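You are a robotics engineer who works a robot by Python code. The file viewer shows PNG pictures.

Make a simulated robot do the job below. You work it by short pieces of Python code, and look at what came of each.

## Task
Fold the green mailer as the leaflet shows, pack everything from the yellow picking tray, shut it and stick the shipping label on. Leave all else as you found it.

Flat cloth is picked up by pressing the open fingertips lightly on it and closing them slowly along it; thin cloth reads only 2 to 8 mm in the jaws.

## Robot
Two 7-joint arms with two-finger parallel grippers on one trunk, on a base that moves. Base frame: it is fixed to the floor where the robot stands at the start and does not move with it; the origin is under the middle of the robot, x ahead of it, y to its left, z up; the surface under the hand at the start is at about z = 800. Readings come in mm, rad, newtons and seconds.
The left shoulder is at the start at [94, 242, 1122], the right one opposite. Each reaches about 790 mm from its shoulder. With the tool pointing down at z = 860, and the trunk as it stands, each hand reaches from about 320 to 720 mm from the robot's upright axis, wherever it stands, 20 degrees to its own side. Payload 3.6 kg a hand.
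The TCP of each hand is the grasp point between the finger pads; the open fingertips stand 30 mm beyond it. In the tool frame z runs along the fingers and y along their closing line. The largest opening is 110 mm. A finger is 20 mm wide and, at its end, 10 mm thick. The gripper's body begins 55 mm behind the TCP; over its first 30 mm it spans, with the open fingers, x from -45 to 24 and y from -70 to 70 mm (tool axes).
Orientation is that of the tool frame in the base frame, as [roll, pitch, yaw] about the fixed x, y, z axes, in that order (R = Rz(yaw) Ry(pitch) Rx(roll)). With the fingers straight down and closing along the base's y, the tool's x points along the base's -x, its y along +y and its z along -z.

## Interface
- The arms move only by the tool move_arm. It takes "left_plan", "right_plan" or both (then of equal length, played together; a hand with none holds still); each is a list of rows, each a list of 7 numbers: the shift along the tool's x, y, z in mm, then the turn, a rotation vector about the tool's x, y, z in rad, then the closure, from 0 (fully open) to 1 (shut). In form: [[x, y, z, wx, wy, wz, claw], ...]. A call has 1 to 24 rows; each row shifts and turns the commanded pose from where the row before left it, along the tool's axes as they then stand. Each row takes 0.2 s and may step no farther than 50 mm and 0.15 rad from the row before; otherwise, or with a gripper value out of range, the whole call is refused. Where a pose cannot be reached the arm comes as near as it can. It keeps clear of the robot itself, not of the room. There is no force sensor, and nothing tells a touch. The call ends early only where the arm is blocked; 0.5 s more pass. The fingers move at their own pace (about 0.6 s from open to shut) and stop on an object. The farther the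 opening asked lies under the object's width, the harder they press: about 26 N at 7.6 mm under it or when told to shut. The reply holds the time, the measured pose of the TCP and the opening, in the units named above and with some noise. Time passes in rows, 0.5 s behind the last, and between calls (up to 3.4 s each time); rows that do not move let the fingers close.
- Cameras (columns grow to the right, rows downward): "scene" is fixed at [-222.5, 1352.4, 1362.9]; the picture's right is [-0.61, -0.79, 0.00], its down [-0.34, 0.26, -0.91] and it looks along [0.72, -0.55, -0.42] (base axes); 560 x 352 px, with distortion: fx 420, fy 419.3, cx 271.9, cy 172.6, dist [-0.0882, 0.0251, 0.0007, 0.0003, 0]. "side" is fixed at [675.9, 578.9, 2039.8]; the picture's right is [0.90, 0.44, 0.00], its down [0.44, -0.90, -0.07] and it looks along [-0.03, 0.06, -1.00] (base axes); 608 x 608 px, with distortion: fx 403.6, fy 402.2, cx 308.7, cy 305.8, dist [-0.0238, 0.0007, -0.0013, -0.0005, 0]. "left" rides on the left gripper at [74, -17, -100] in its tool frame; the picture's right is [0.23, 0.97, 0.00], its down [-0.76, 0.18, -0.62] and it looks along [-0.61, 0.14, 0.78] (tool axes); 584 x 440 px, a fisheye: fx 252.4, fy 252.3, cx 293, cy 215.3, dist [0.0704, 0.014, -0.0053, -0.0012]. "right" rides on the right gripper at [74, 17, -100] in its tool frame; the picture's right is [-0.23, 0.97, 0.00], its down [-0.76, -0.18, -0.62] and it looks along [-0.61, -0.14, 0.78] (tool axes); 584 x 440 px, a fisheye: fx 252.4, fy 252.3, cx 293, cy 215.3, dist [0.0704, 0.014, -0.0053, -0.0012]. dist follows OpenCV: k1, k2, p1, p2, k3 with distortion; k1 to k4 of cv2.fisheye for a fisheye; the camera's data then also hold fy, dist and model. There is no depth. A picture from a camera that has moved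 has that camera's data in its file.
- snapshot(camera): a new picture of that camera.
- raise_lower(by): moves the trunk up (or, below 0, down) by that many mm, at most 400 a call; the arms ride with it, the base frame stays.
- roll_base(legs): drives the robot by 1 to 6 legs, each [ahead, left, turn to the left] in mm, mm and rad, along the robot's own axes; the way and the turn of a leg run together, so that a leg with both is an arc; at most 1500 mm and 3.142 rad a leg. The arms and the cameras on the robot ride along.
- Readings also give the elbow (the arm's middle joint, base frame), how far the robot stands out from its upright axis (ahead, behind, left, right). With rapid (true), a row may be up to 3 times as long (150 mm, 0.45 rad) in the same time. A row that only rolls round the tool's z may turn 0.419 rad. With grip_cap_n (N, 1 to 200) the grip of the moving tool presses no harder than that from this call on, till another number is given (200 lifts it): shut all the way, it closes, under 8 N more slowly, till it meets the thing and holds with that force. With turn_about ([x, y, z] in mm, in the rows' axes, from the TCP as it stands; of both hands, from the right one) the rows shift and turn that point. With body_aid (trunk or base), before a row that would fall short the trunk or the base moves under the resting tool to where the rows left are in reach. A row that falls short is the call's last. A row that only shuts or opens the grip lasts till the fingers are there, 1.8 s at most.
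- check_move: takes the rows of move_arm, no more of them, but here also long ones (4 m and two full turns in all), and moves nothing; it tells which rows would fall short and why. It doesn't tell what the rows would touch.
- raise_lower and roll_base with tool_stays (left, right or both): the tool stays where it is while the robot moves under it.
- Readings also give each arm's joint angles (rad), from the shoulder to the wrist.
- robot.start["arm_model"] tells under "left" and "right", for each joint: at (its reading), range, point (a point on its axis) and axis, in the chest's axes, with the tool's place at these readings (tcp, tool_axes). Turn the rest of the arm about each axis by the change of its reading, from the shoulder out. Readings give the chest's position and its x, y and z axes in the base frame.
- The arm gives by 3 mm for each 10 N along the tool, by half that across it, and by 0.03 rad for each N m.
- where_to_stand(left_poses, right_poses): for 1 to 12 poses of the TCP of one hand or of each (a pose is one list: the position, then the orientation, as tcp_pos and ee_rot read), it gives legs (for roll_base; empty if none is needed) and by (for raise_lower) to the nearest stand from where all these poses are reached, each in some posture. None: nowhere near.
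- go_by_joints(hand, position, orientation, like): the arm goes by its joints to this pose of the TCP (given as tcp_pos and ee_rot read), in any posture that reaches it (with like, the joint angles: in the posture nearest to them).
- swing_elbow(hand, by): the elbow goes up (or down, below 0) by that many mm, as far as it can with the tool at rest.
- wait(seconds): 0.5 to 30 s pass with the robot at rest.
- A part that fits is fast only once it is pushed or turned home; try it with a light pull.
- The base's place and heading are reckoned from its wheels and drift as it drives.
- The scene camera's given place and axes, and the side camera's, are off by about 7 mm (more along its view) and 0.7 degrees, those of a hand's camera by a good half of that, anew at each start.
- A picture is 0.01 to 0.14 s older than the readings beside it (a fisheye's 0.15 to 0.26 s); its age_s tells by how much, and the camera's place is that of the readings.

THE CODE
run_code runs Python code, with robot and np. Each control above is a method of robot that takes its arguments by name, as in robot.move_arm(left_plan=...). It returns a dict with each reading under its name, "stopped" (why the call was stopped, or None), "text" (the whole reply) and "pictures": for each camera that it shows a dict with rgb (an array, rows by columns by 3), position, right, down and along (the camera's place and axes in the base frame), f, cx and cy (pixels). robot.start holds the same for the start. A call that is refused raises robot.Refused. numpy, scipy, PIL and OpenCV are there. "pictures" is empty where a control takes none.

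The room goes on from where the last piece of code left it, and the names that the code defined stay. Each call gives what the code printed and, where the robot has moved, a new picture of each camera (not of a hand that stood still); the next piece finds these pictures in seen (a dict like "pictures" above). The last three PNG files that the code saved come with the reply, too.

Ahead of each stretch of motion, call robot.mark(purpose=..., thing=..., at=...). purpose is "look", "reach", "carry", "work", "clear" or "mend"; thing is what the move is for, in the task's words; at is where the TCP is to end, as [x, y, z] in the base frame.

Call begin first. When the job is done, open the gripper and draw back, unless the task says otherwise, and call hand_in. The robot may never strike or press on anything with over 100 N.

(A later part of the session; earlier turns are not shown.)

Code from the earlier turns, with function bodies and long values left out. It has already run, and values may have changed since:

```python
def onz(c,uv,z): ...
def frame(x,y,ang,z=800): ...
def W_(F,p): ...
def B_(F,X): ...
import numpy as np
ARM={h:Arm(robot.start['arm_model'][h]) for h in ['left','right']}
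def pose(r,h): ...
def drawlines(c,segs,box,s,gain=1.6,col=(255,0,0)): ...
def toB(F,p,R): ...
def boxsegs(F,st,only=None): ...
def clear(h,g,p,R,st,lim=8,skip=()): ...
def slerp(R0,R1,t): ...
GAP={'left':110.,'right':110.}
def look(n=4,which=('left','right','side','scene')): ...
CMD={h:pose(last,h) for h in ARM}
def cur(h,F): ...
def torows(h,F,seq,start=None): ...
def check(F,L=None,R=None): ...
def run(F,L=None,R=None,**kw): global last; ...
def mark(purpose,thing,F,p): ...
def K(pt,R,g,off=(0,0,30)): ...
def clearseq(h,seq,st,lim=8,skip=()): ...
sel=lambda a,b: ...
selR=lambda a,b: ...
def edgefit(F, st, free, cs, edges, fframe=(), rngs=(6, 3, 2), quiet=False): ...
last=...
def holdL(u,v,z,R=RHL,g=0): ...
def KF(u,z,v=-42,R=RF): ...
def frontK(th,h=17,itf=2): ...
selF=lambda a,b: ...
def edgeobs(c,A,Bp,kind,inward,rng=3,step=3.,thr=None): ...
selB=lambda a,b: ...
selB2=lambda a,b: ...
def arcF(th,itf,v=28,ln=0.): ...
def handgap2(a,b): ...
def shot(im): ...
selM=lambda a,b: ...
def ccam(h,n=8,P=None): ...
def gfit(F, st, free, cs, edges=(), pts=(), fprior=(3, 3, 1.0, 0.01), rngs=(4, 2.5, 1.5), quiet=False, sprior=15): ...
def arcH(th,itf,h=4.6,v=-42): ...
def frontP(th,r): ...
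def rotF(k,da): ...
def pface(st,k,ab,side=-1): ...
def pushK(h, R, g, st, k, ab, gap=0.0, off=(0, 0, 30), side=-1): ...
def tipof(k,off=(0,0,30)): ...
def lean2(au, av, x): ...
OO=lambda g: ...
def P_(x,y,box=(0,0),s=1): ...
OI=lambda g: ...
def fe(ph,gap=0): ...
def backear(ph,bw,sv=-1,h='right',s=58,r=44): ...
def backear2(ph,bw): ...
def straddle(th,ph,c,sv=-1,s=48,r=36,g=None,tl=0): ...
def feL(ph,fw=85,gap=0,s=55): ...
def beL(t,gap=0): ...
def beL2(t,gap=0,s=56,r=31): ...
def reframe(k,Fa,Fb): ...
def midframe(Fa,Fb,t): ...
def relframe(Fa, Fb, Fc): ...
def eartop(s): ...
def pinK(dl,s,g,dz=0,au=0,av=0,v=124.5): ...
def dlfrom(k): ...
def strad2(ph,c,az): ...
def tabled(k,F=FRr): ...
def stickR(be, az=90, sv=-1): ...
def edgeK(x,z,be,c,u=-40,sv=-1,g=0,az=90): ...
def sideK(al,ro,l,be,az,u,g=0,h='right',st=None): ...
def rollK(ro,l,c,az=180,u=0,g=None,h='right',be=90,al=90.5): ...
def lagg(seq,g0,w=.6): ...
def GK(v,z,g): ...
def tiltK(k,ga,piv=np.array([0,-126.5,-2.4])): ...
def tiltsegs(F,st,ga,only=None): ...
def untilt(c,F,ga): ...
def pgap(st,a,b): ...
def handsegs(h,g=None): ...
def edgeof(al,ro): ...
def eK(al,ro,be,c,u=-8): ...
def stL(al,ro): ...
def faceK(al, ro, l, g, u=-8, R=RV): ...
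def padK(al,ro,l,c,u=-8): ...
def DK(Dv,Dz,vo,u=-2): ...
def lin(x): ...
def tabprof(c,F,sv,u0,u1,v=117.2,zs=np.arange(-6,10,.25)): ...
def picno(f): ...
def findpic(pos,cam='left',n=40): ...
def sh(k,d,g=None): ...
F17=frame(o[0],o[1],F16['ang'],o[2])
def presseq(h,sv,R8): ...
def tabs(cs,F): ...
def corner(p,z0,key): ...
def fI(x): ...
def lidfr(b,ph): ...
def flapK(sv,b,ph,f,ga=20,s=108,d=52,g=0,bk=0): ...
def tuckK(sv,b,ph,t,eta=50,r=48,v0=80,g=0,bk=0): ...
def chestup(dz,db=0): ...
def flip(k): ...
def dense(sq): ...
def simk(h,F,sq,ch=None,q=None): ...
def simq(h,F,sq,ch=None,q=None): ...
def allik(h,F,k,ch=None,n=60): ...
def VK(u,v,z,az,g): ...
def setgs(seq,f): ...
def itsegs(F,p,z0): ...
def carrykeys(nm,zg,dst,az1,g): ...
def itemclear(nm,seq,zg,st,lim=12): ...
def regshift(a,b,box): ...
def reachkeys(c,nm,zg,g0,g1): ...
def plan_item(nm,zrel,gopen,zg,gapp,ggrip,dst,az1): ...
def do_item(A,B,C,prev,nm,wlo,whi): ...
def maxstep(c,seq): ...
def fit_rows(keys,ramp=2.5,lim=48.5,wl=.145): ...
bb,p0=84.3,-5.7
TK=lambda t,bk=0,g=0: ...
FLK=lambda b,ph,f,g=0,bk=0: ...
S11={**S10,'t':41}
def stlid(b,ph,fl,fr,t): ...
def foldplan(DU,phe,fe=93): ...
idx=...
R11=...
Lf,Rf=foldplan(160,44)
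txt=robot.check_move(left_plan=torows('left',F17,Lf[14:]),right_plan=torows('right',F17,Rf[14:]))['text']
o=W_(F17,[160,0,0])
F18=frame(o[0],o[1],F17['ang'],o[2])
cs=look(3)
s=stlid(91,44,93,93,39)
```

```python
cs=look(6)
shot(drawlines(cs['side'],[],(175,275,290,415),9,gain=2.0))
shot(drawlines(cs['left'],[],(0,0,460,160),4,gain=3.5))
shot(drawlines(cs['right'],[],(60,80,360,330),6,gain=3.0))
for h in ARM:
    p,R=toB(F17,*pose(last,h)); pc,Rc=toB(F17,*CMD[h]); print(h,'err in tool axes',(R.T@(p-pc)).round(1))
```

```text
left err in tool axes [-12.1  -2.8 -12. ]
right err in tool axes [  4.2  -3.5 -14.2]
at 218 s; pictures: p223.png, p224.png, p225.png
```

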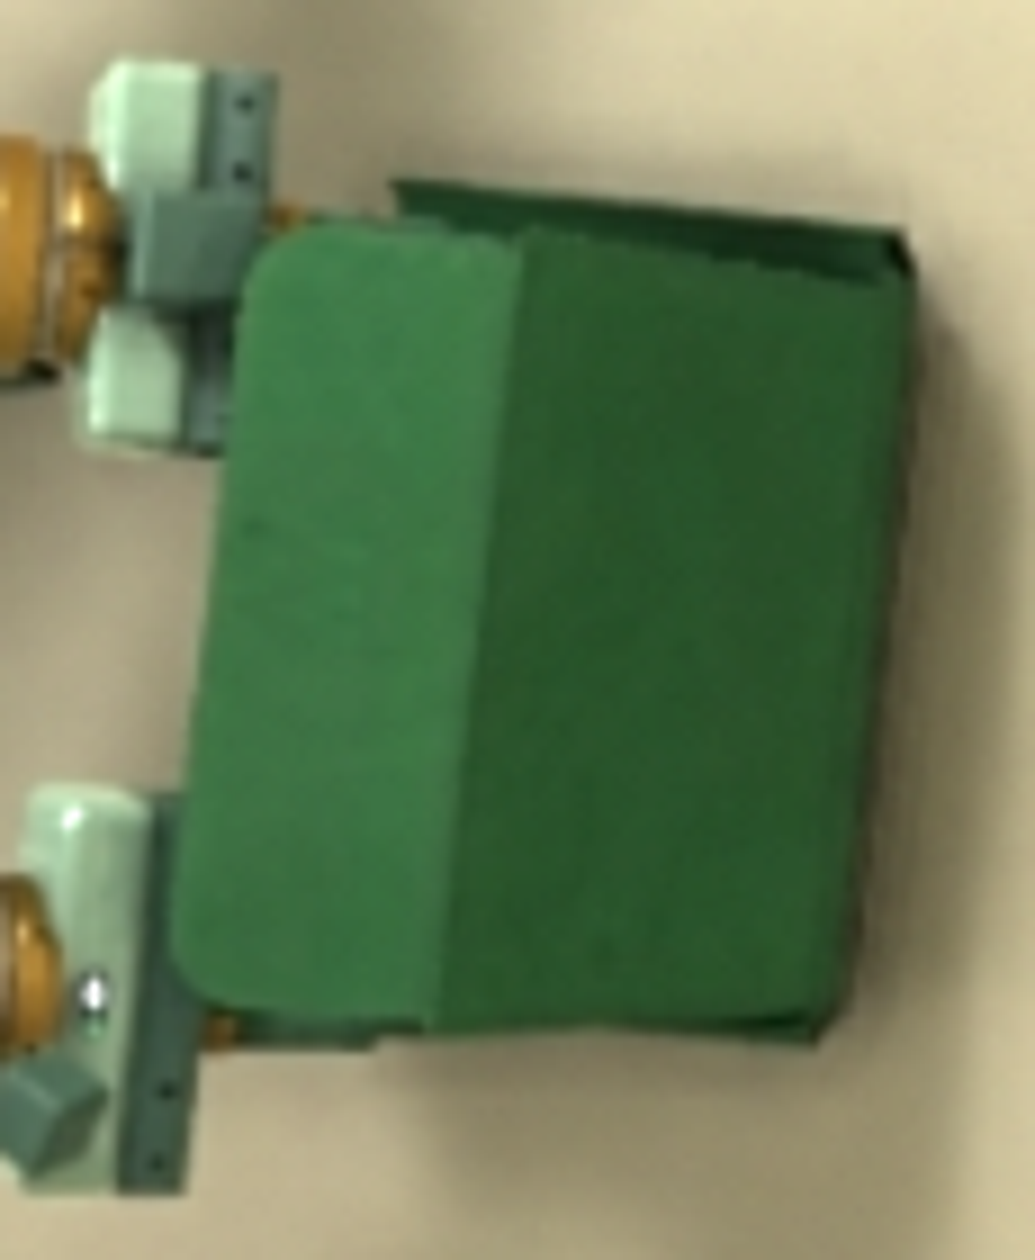

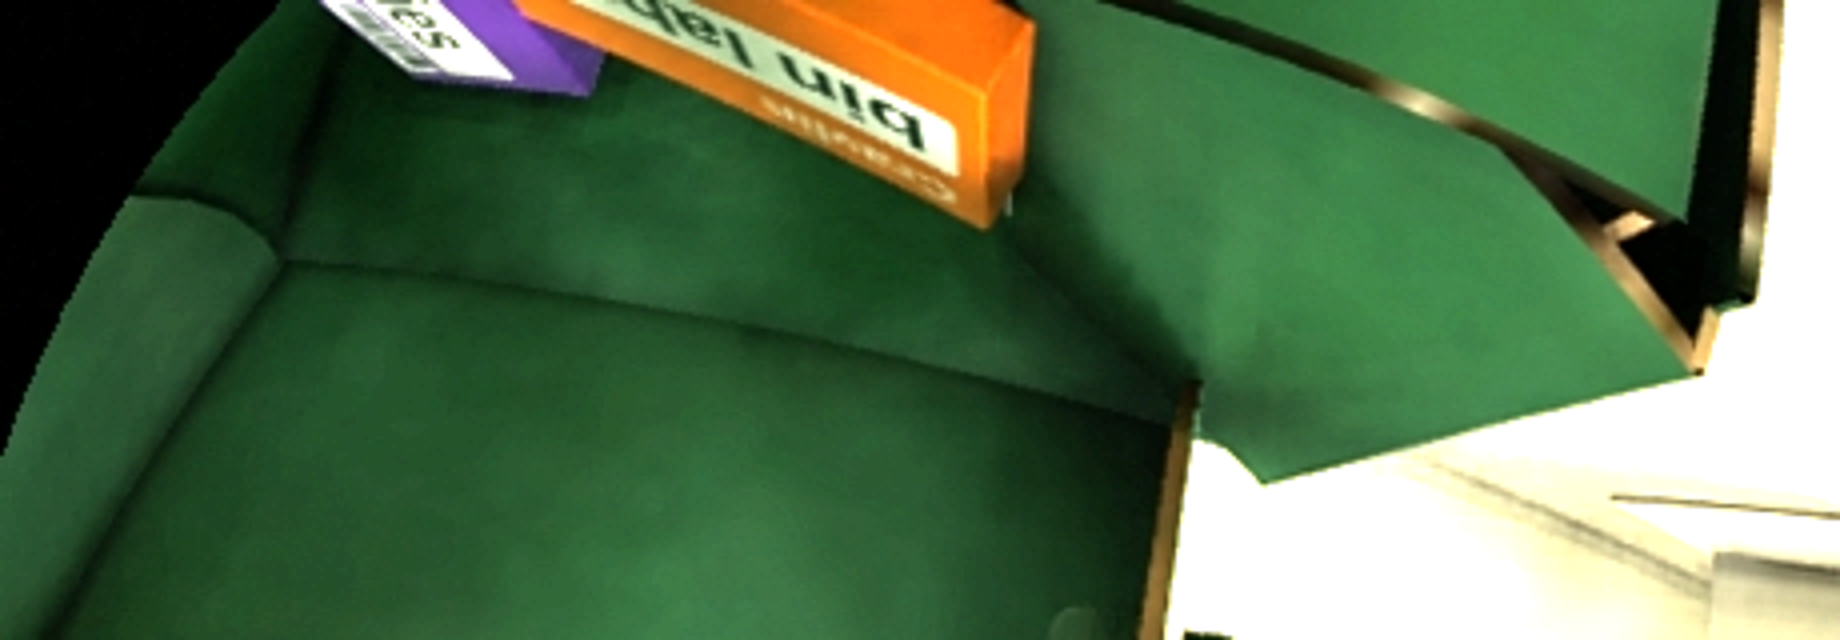

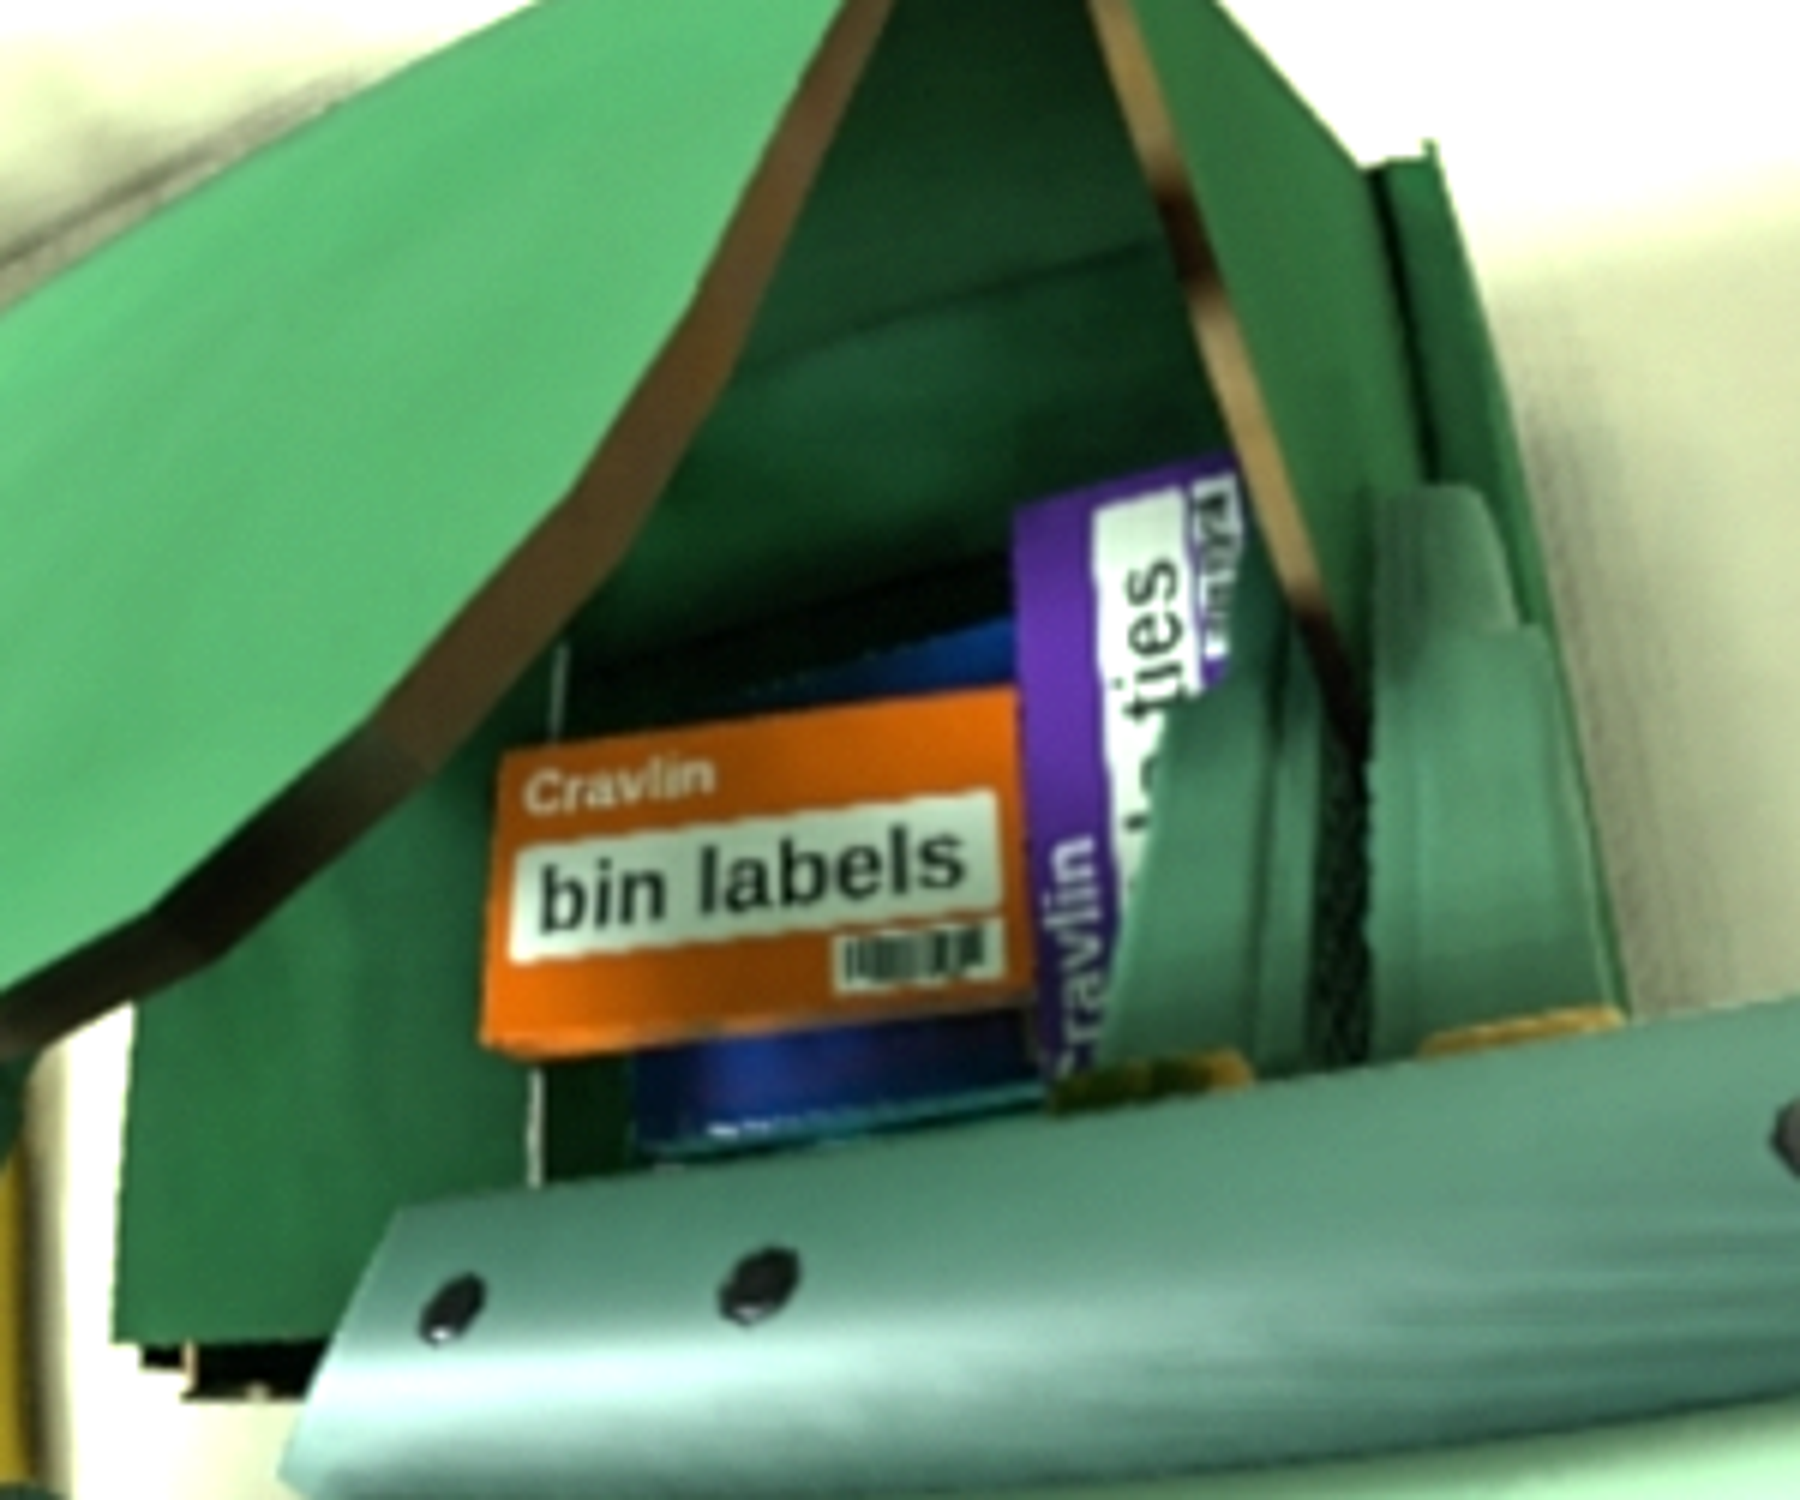

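```python
bl=(0,0); br=(60,80); bs=(175,275); bc=(290,90)
pts=[('left','iL',(0,-78.2),P_(1690,377,bl,4)),('left','iL',(0,78.2),P_(1262,484,bl,4)),('left','sL',(81.5,-82),P_(1750,297,bl,4)),('left','f',(80.2,122),P_(1688,224,bl,4)),
('left','lid',(0,-114),P_(288,260,bl,4)),('left','lid',(0,114),P_(1172,422,bl,4)),('left','iL',(78.3,75.3),P_(1008,250,bl,4)),
('right','iL',(0,-78.2),P_(112,1342,br,6)),('right','sR',(81.5,82),P_(1430,143,br,6)),('right','lid',(159.5,-114),P_(466,162,(100,0),3.5)),
('side','lid',(159.5,114),P_(527,228,bs,9)),('side','lid',(159.5,-114),P_(433,1032,bs,9)),('side','sL',(81.5,-82),P_(392,182,bs,9)),('side','sL',(81.5,82),P_(903,232,bs,9)),('side','sR',(81.5,82),P_(818,1045,bs,9)),
('scene','sL',(0,82),P_(130,912,bc,9)),('scene','sL',(0,-82),P_(622,1050,bc,9)),('scene','t',(0,110),P_(490,318,bc,9)),('scene','t',(0,-110),P_(742,142,bc,9)),('scene','t',(75.5,-94),P_(937,127,bc,9))]
s0={**stlid(88,35,93,93,41),'sL':82,'aL':65,'iL':85}
F19,s19=gfit(F18,s0,['b','lid','sL','aL','iL','f','t','sR'],cs,pts=pts,fprior=(20,10,3,.5),sprior=30)
on=['lid','t','fL','fR','aL','aR','f','sR','sL','iL','iR','b']
shot(drawlines(cs['left'],boxsegs(F19,s19,on),(0,0,460,300),3.5,gain=2.5))
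shot(drawlines(cs['right'],boxsegs(F19,s19,on),(0,0,400,330),4,gain=2.2))
H,es,n=lidfr(s19['b'],s19['b']+s19['lid']-90)
for h in ARM:
    p,R=toB(F19,*pose(last,h)); t=p+30*R[:,2]; print(h,t.round(1),'s,d',((t-H)@es).round(1),((t-H)@n).round(1),'gamma',np.degrees(np.arctan2(-R[:,2]@n,-R[:,2]@es)).round(1),'y',R[:,1].round(3))
```

```text
{'b': 87.7, 'lid': 38.0, 'sL': 82.6, 'aL': 18.8, 'iL': 105.8, 'f': 83.9, 't': 40.5, 'sR': 90.5} dF [-19.64   5.83  -1.79   2.66] n [] med 0.65 ptres [ 1.1 -2.2 -0.9  0.1 -0.6  1.1 -0.4 -6.5  0.5 -0.3  1.8  2.8 -0.1 -0.  -0.9 -0.7 -0.1  0.2 -0.4  0.3  0.2  0.6 -0.3  0.8 -0.8 -0.9 -0.9 -0.2 -2.1  0.3  0.6
 -1.5  0.  -1.3 -2.2 -1.2 -0.5 -1.   0.9 -0.1]
left [-23.  102.7 132.4] s,d 106.0 56.4 gamma 30.4 y [-0.09  0.99 -0.05]
right [ -21.1 -114.1  126. ] s,d 99.6 58.6 gamma 22.8 y [-0.   -1.   -0.02]
at 218 s; pictures: p226.png, p227.png
```

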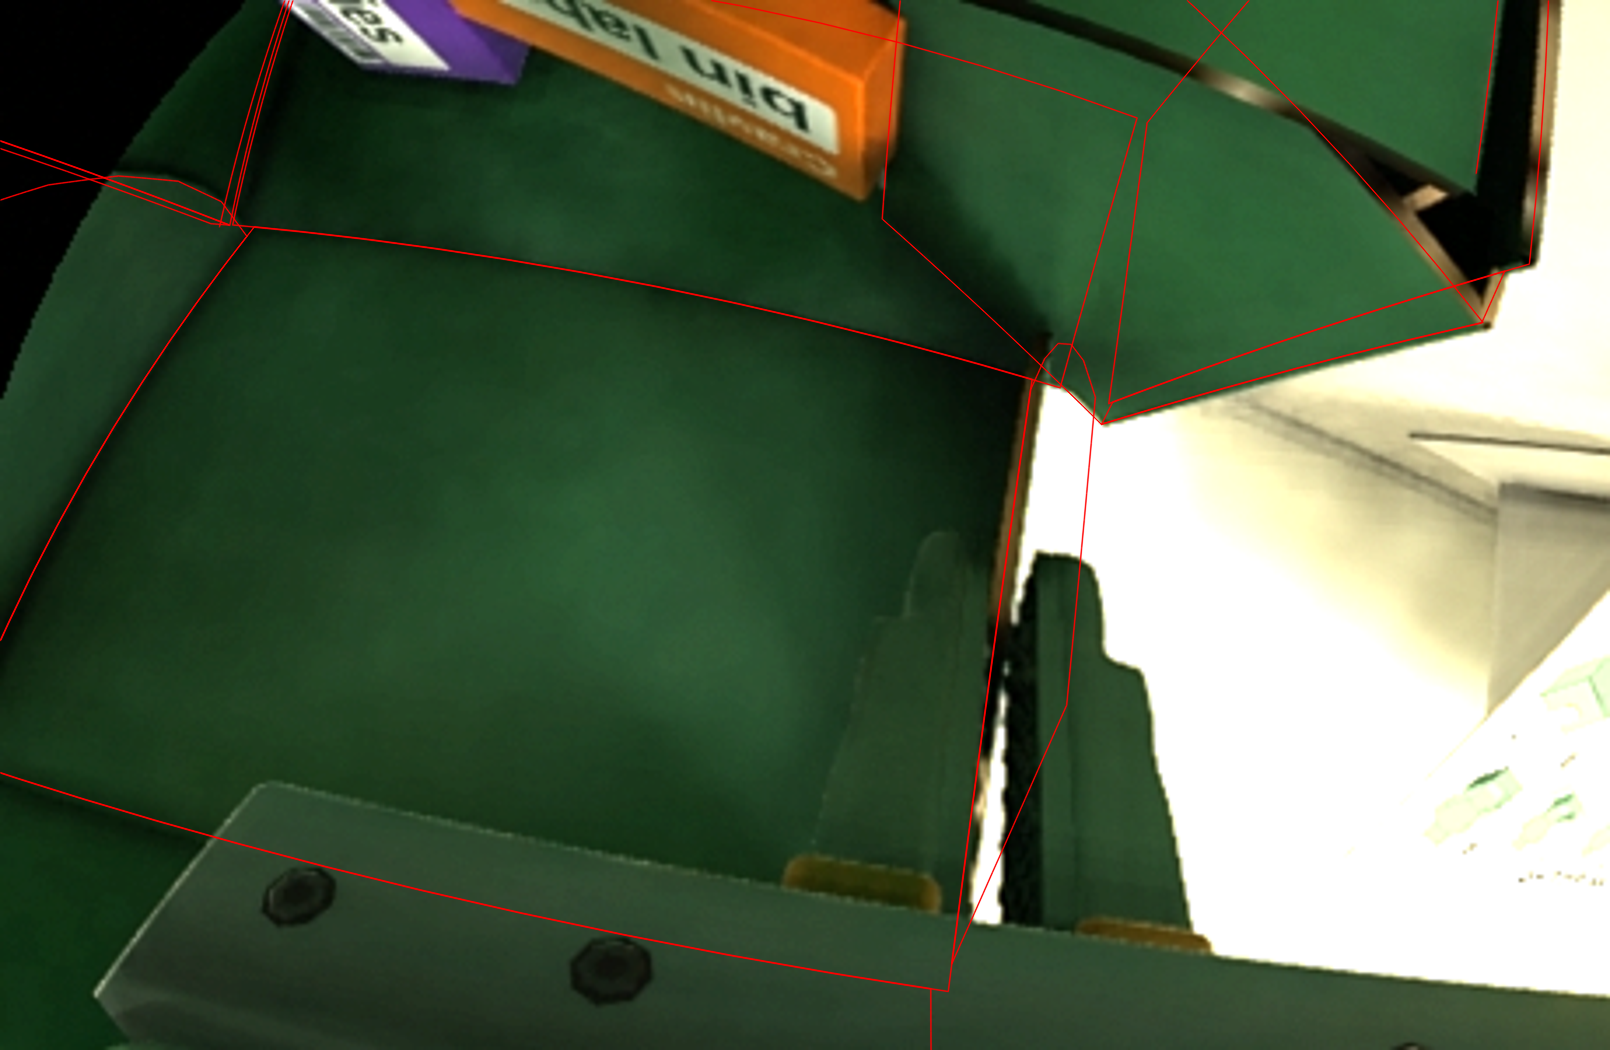

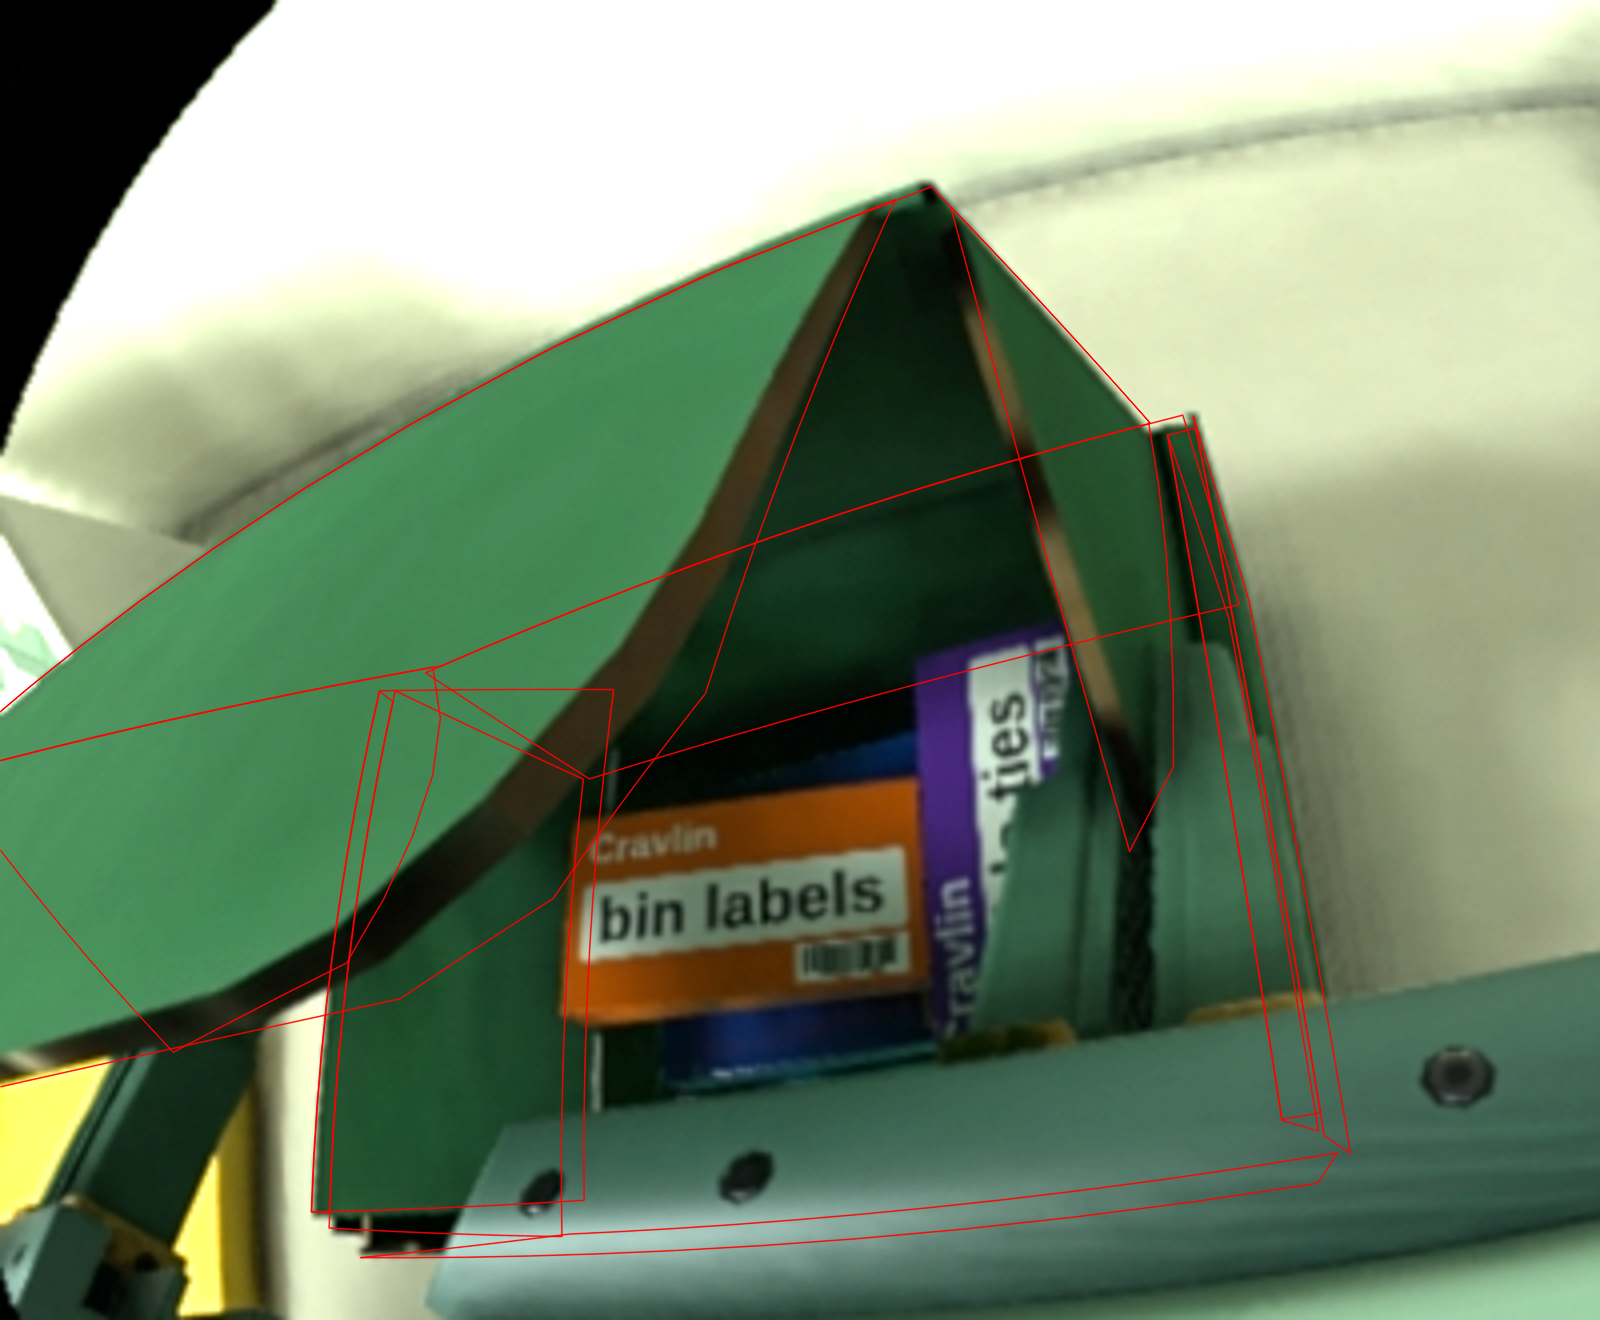

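```python
pts2=[p for p in pts if p[1]!='f']
ed=[('left','lid',(0,-105),(0,105),0),('right','lid',(0,-75),(0,-5),0),('right','lid',(159.5,-110),(159.5,-20),1),('right','lid',(5,-114),(150,-114),1)]
o=W_(F19,[0,0,0]); Fa=frame(o[0],o[1],F19['ang'],801.5)
Fb,sb=gfit(Fa,s19,['b','lid','sL','aL','iL','t','sR'],cs,pts=pts2,fprior=(20,10,3,.01),sprior=30)
F19,s19=gfit(Fb,sb,['b','lid','sL','aL','iL','t','sR'],cs,edges=ed,pts=pts2,fprior=(20,10,3,.01),sprior=30)
ph0=s19['b']+s19['lid']-90; H,es,n=lidfr(s19['b'],ph0); GR={}
for h in ARM:
    p,R=toB(F19,*pose(last,h)); t=p+30*R[:,2]; GR[h]=dict(s=(t-H)@es,d=(t-H)@n,ga=np.degrees(np.arctan2(-R[:,2]@n,-R[:,2]@es))); print(h,t.round(1),{k:round(float(v),1) for k,v in GR[h].items()},tipof(cur(h,F19)))
print(B_(F17,F19['o']).round(1),F19['ang']-F17['ang'],ph0)
# packs
bx=(60,80)
for nm,z,qs in (('orange',34,[(500,750),(1018,688),(1030,1005),(482,1040)]),('purple',34,[(1012,508),(1232,455)]),('blue',23,[(637,1140),(1030,1075)])):
    print(nm,[B_(F19,onz(cs['right'],P_(*q,bx,6),801.5+z)).ravel().round(0)[:2].tolist() for q in qs])
```

```text
{'b': 90.5, 'lid': 33.9, 'sL': 81.5, 'aL': 22.2, 'iL': 101.7, 't': 41.3, 'sR': 90.7} dF [ 2.61  0.12 -0.17  0.01] n [] med 0.58 ptres [ 1.2 -6.4  0.3 -2.2 -0.6 -2.   0.1 -3.3  2.6 -0.   0.2  0.2  0.7 -3.3 -0.   0.4 -0.   0.3  1.   0.6  0.2  0.7  0.5 -1.4  0.3 -0.5 -1.2  0.2 -0.3 -0.9 -1.2
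 -0.7 -2.8 -1.1 -0.9 -0.8  0.4 -0. ]
{'b': 91.8, 'lid': 32.2, 'sL': 81.9, 'aL': 22.4, 'iL': 101.1, 't': 42.1, 'sR': 90.2} dF [-0.07  0.45  0.18  0.01] n [10, 13, 21] med 0.19 ptres [ 1.  -6.9  0.4 -2.2 -0.6 -2.5 -0.2 -3.6  3.7 -0.2  0.2  0.2  0.8 -2.9 -0.   0.2 -1.8 -0.   0.5  0.4 -0.   0.6  0.3 -1.2  0.1 -0.6 -1.1  0.2 -0.3 -0.8 -1.
 -0.6 -2.5 -1.2 -0.8 -1.   0.6 -0. ]
left [-25.5 102.2 135. ] {'s': 104.7, 'd': 55.3, 'ga': 32.1} [-20.1 104.2 118. ]
right [ -23.7 -114.7  128.6] {'s': 98.3, 'd': 57.4, 'ga': 24.5} [ -13.9 -117.9  117.3]
[142.9   6.3   0. ] -1.77706332751724 33.99782007038405
orange [[43.0, 94.0], [27.0, -31.0], [-32.0, -31.0], [-20.0, 93.0]]
purple [[65.0, -31.0], [64.0, -75.0]]
blue [[-42.0, 61.0], [-41.0, -25.0]]
at 218 s; pictures: none, as the robot has not moved
```

```python
def GK(h,b,ph,f,g=0,bk=0,G=None):
    G=G or GR[h]; k=flapK(1 if h=='left' else -1,b,ph,f,ga=G['ga'],s=G['s'],d=G['d'],g=g,bk=bk); return k if h=='left' else flip(k)
M={}
phs=[34,31,25,18,11,4,-2,-5]
for h in ARM:
    c=cur(h,F19); seq=[]
    for i,ph in enumerate(phs):
        b=84.3+(91.3-84.3)*np.clip((ph+5.7)/22,0,1); k=sh(GK(h,b,ph,93),(0,0,[0,1.5,2.5,2.5,2.5,2.5,2,1][i]))
        w=[0,.1,.35,.65,.9,1,1,1][i]; k0=GK(h,91.3,34,93); dv=tipof(c)[1]-tipof(k0)[1]
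        seq.append(sh(k,(0,dv*(1-w),0)))
    M[h]=seq; print(h,[tipof(k).tolist() for k in seq],maxstep(c,seq))
check(F19,M['left'],M['right'])
```

```text
left [[-24.8, 104.2, 135.1], [-21.8, 104.9, 142.0], [-14.8, 106.6, 153.2], [-5.4, 108.7, 164.2], [7.7, 110.4, 173.9], [22.6, 111.1, 182.2], [36.1, 111.1, 187.5], [43.1, 111.1, 188.9]] (np.float64(20.67127738820399), np.float64(0.12217304763960306))
right [[-23.0, -117.9, 128.7], [-20.3, -117.2, 135.5], [-14.0, -115.5, 146.6], [-5.4, -113.4, 157.5], [6.9, -111.7, 167.3], [21.0, -111.0, 175.7], [33.8, -111.0, 181.2], [40.5, -111.0, 182.8]] (np.float64(20.099439341209482), np.float64(0.12217304763960302))
left 8 rows, max step 20.7 0.122
right 8 rows, max step 20.1 0.122
every row is in reach
at 218 s; pictures: scene, side
```

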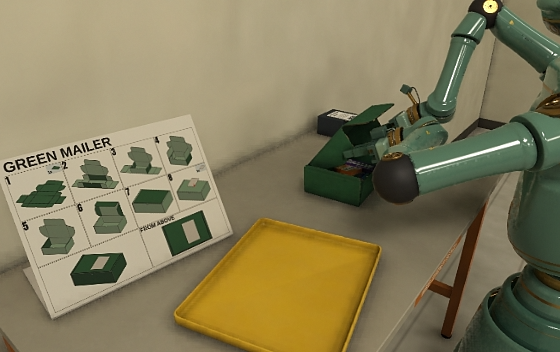

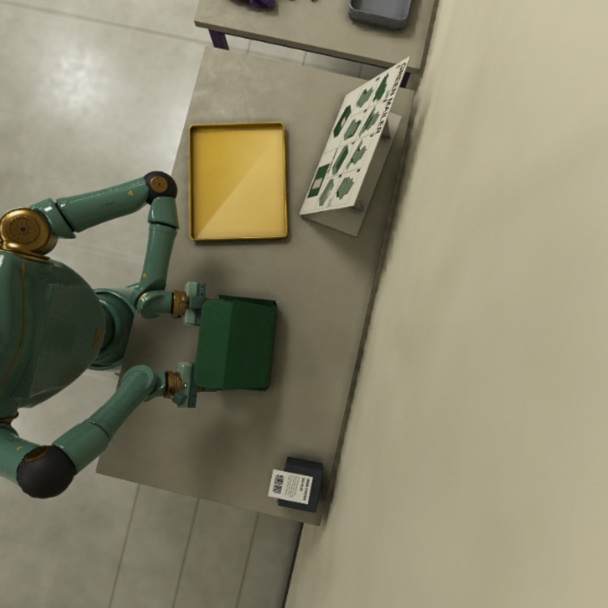

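```python
def meas(h,F,g=None): p,R=toB(F,*pose(last,h)); return (p,R,GAP[h] if g is None else g)
def mix(a,b,f): return (a[0]+(b[0]-a[0])*f,slerp(a[1],b[1],f),b[2])
ml,mr=meas('left',F19),meas('right',F19); cl,cr=cur('left',F19),cur('right',F19)
La=[mix(cl,ml,.5),ml]; Ra=[mix(cr,mr,.5),mr]
mark('mend','left inner wall of the green mailer',F19,ml[0]); run(F19,La,Ra)
cs=look(4)
shot(drawlines(cs['left'],boxsegs(F19,s19,['lid','aL','f','sL','iL']),(0,0,460,300),3.5,gain=2.5))
shot(drawlines(cs['right'],[],(60,80,360,330),5,gain=2.6))
```

```text
left tip [-25.1 103.3 136.8] err [0.5 0.8 1.9] [-0.6  0.2  1.1] gap 3.6 q [ 1.37  0.71 -1.5   2.29  0.8  -2.15  2.4 ] elb [-235.  376.  222.]
right tip [ -25.8 -112.9  128.8] err [-2.   2.   0.3] [-0.5  0.2 -0.1] gap 2.4 q [ 2.46 -0.08 -2.55  2.08 -2.85  1.17  2.29] elb [-262. -248.  494.]
t 218.3 chest [32.2, 273.4, 1126.7]
at 218 s; pictures: scene, right, left, side, p228.png, p229.png
```

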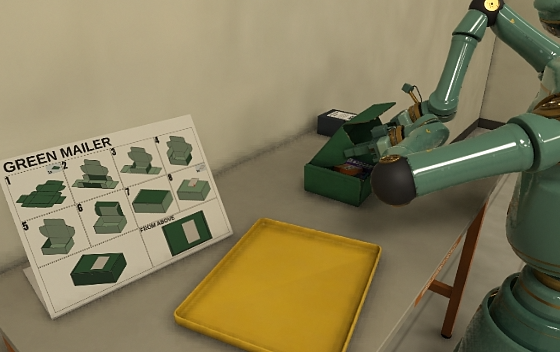

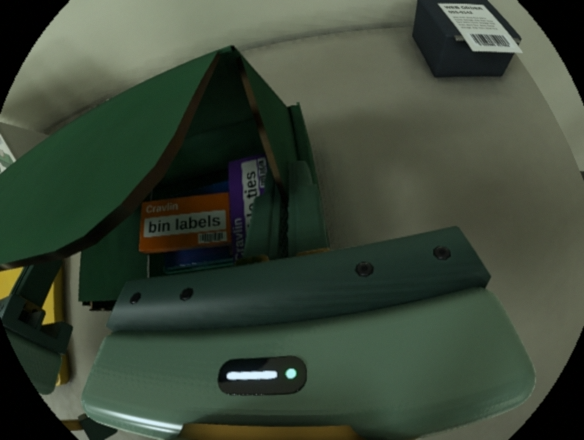

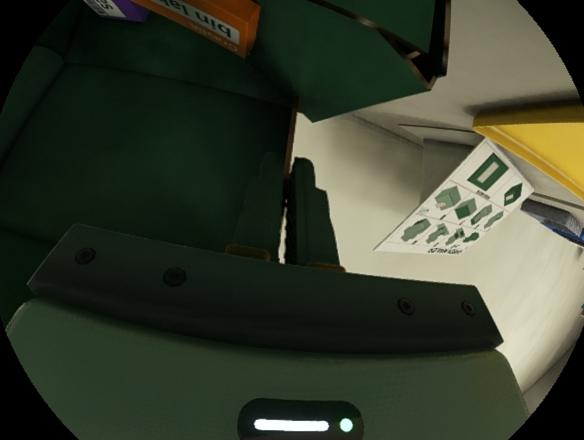

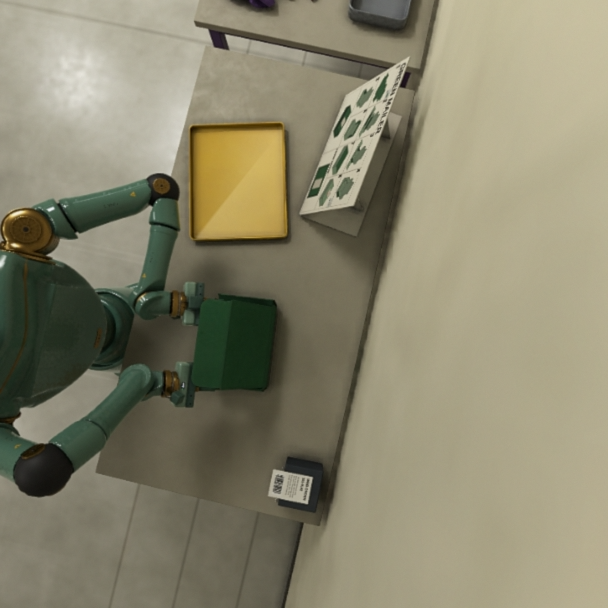

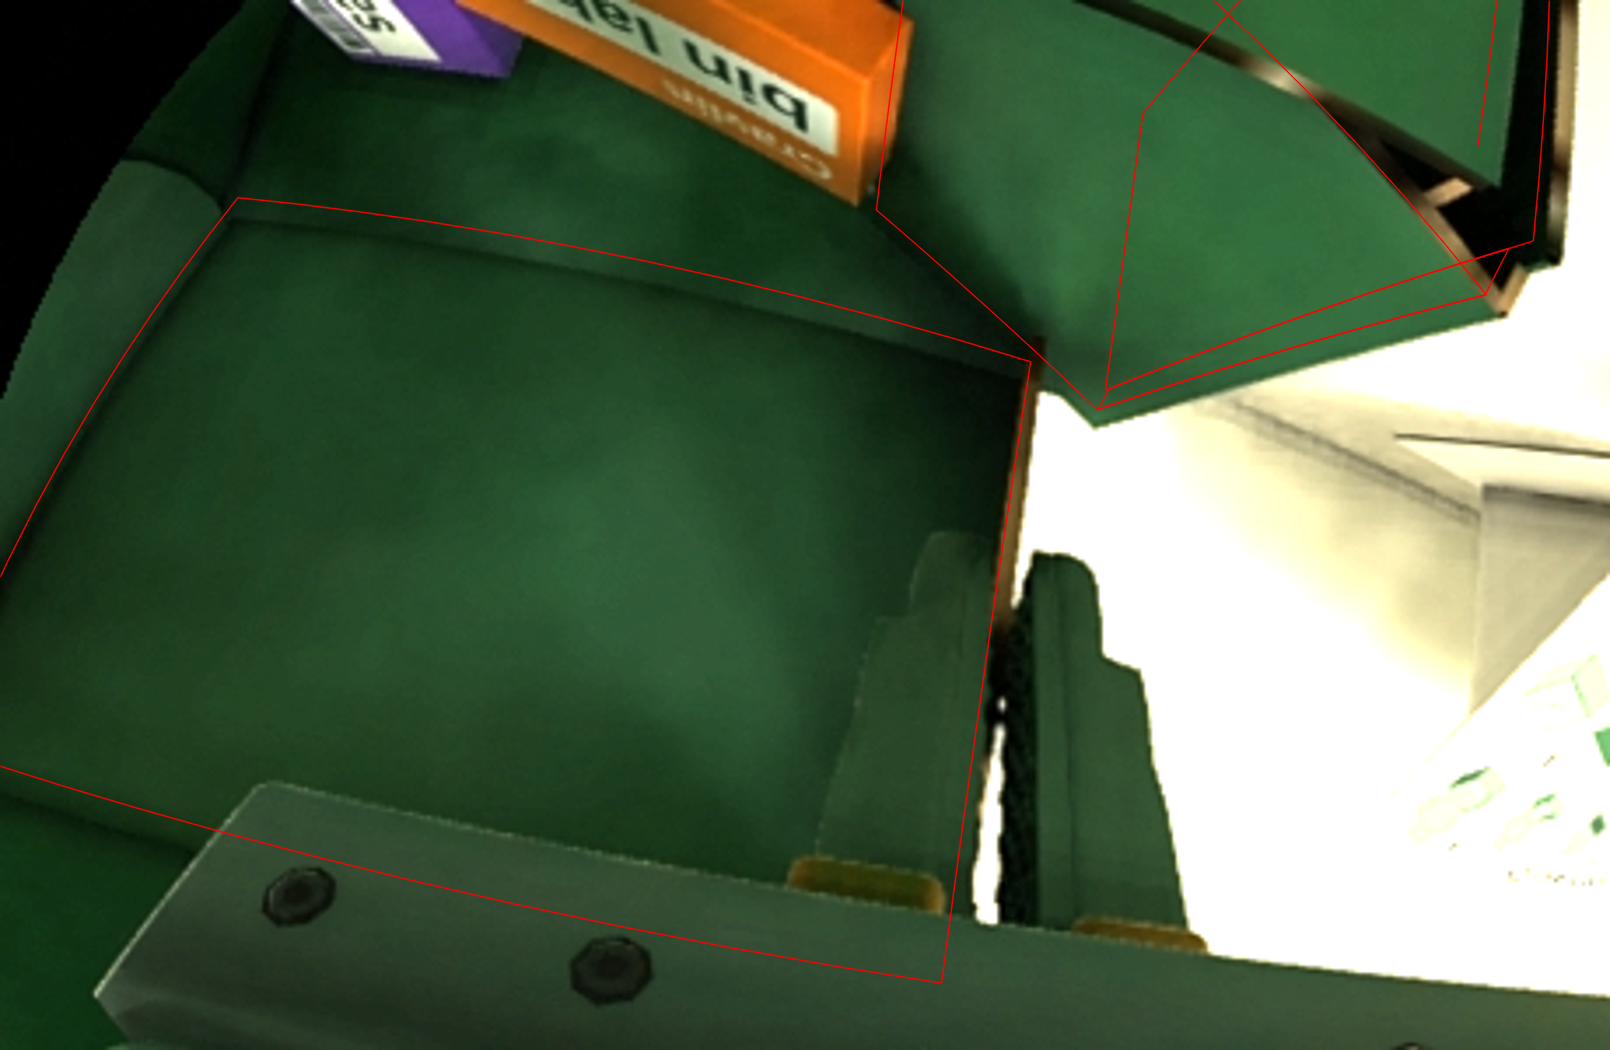

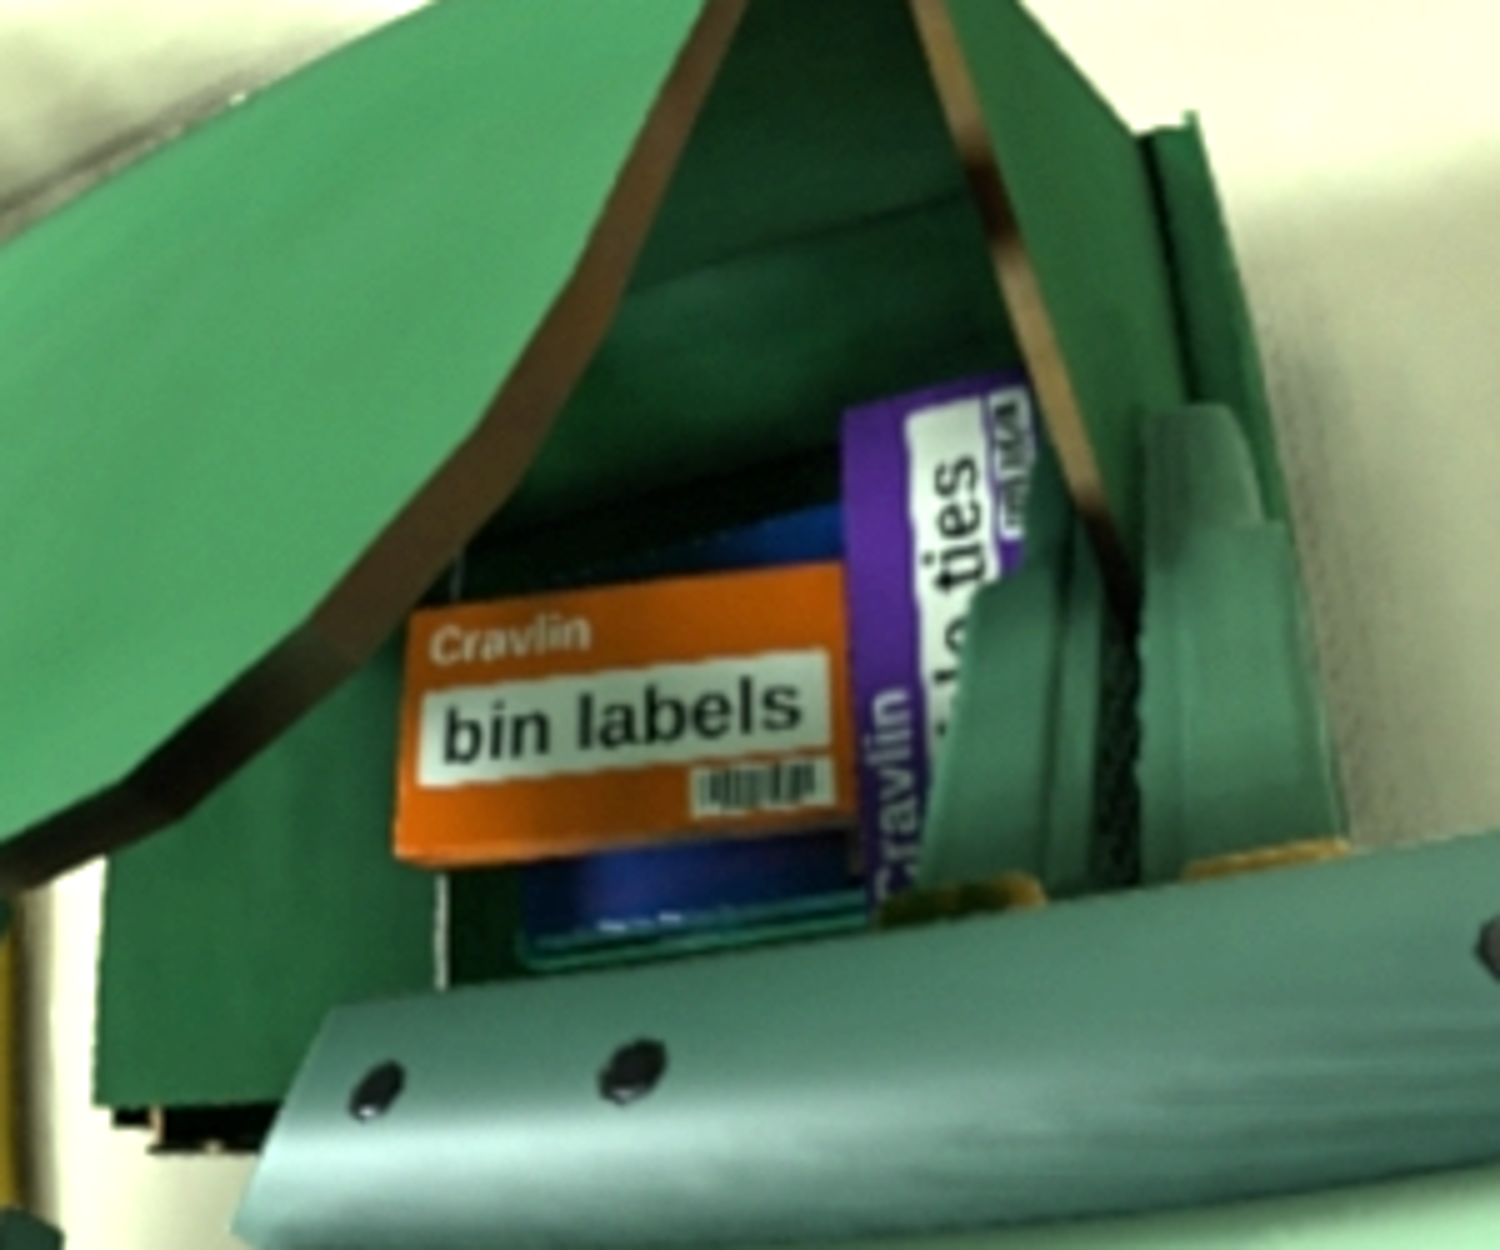

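```python
c=cur('left',F19); run(F19,[sh(c,(0,3,0),26)]*2)
cs=look(4)
shot(drawlines(cs['left'],boxsegs(F19,s19,['lid','aL','f','sL','iL']),(0,0,460,300),3.5,gain=2.5))
shot(drawlines(cs['right'],[],(60,80,360,330),5,gain=2.6))
```

```text
left tip [-25.2 106.  135.8] err [0.3 0.8 0.7] [-0.3 -0.2  0.3] gap 25.8 q [ 1.38  0.74 -1.51  2.3   0.78 -2.11  2.38] elb [-233.  378.  228.]
right tip [ -26.1 -112.2  128.4] err [-2.3  2.5  0. ] [-0.4  0.4  0.2] gap 2.4 q [ 2.46 -0.08 -2.55  2.08 -2.85  1.16  2.28] elb [-263. -250.  498.]
t 219.3 chest [32.2, 273.3, 1126.9]
at 220 s; pictures: scene, left, side, p230.png, p231.png
```

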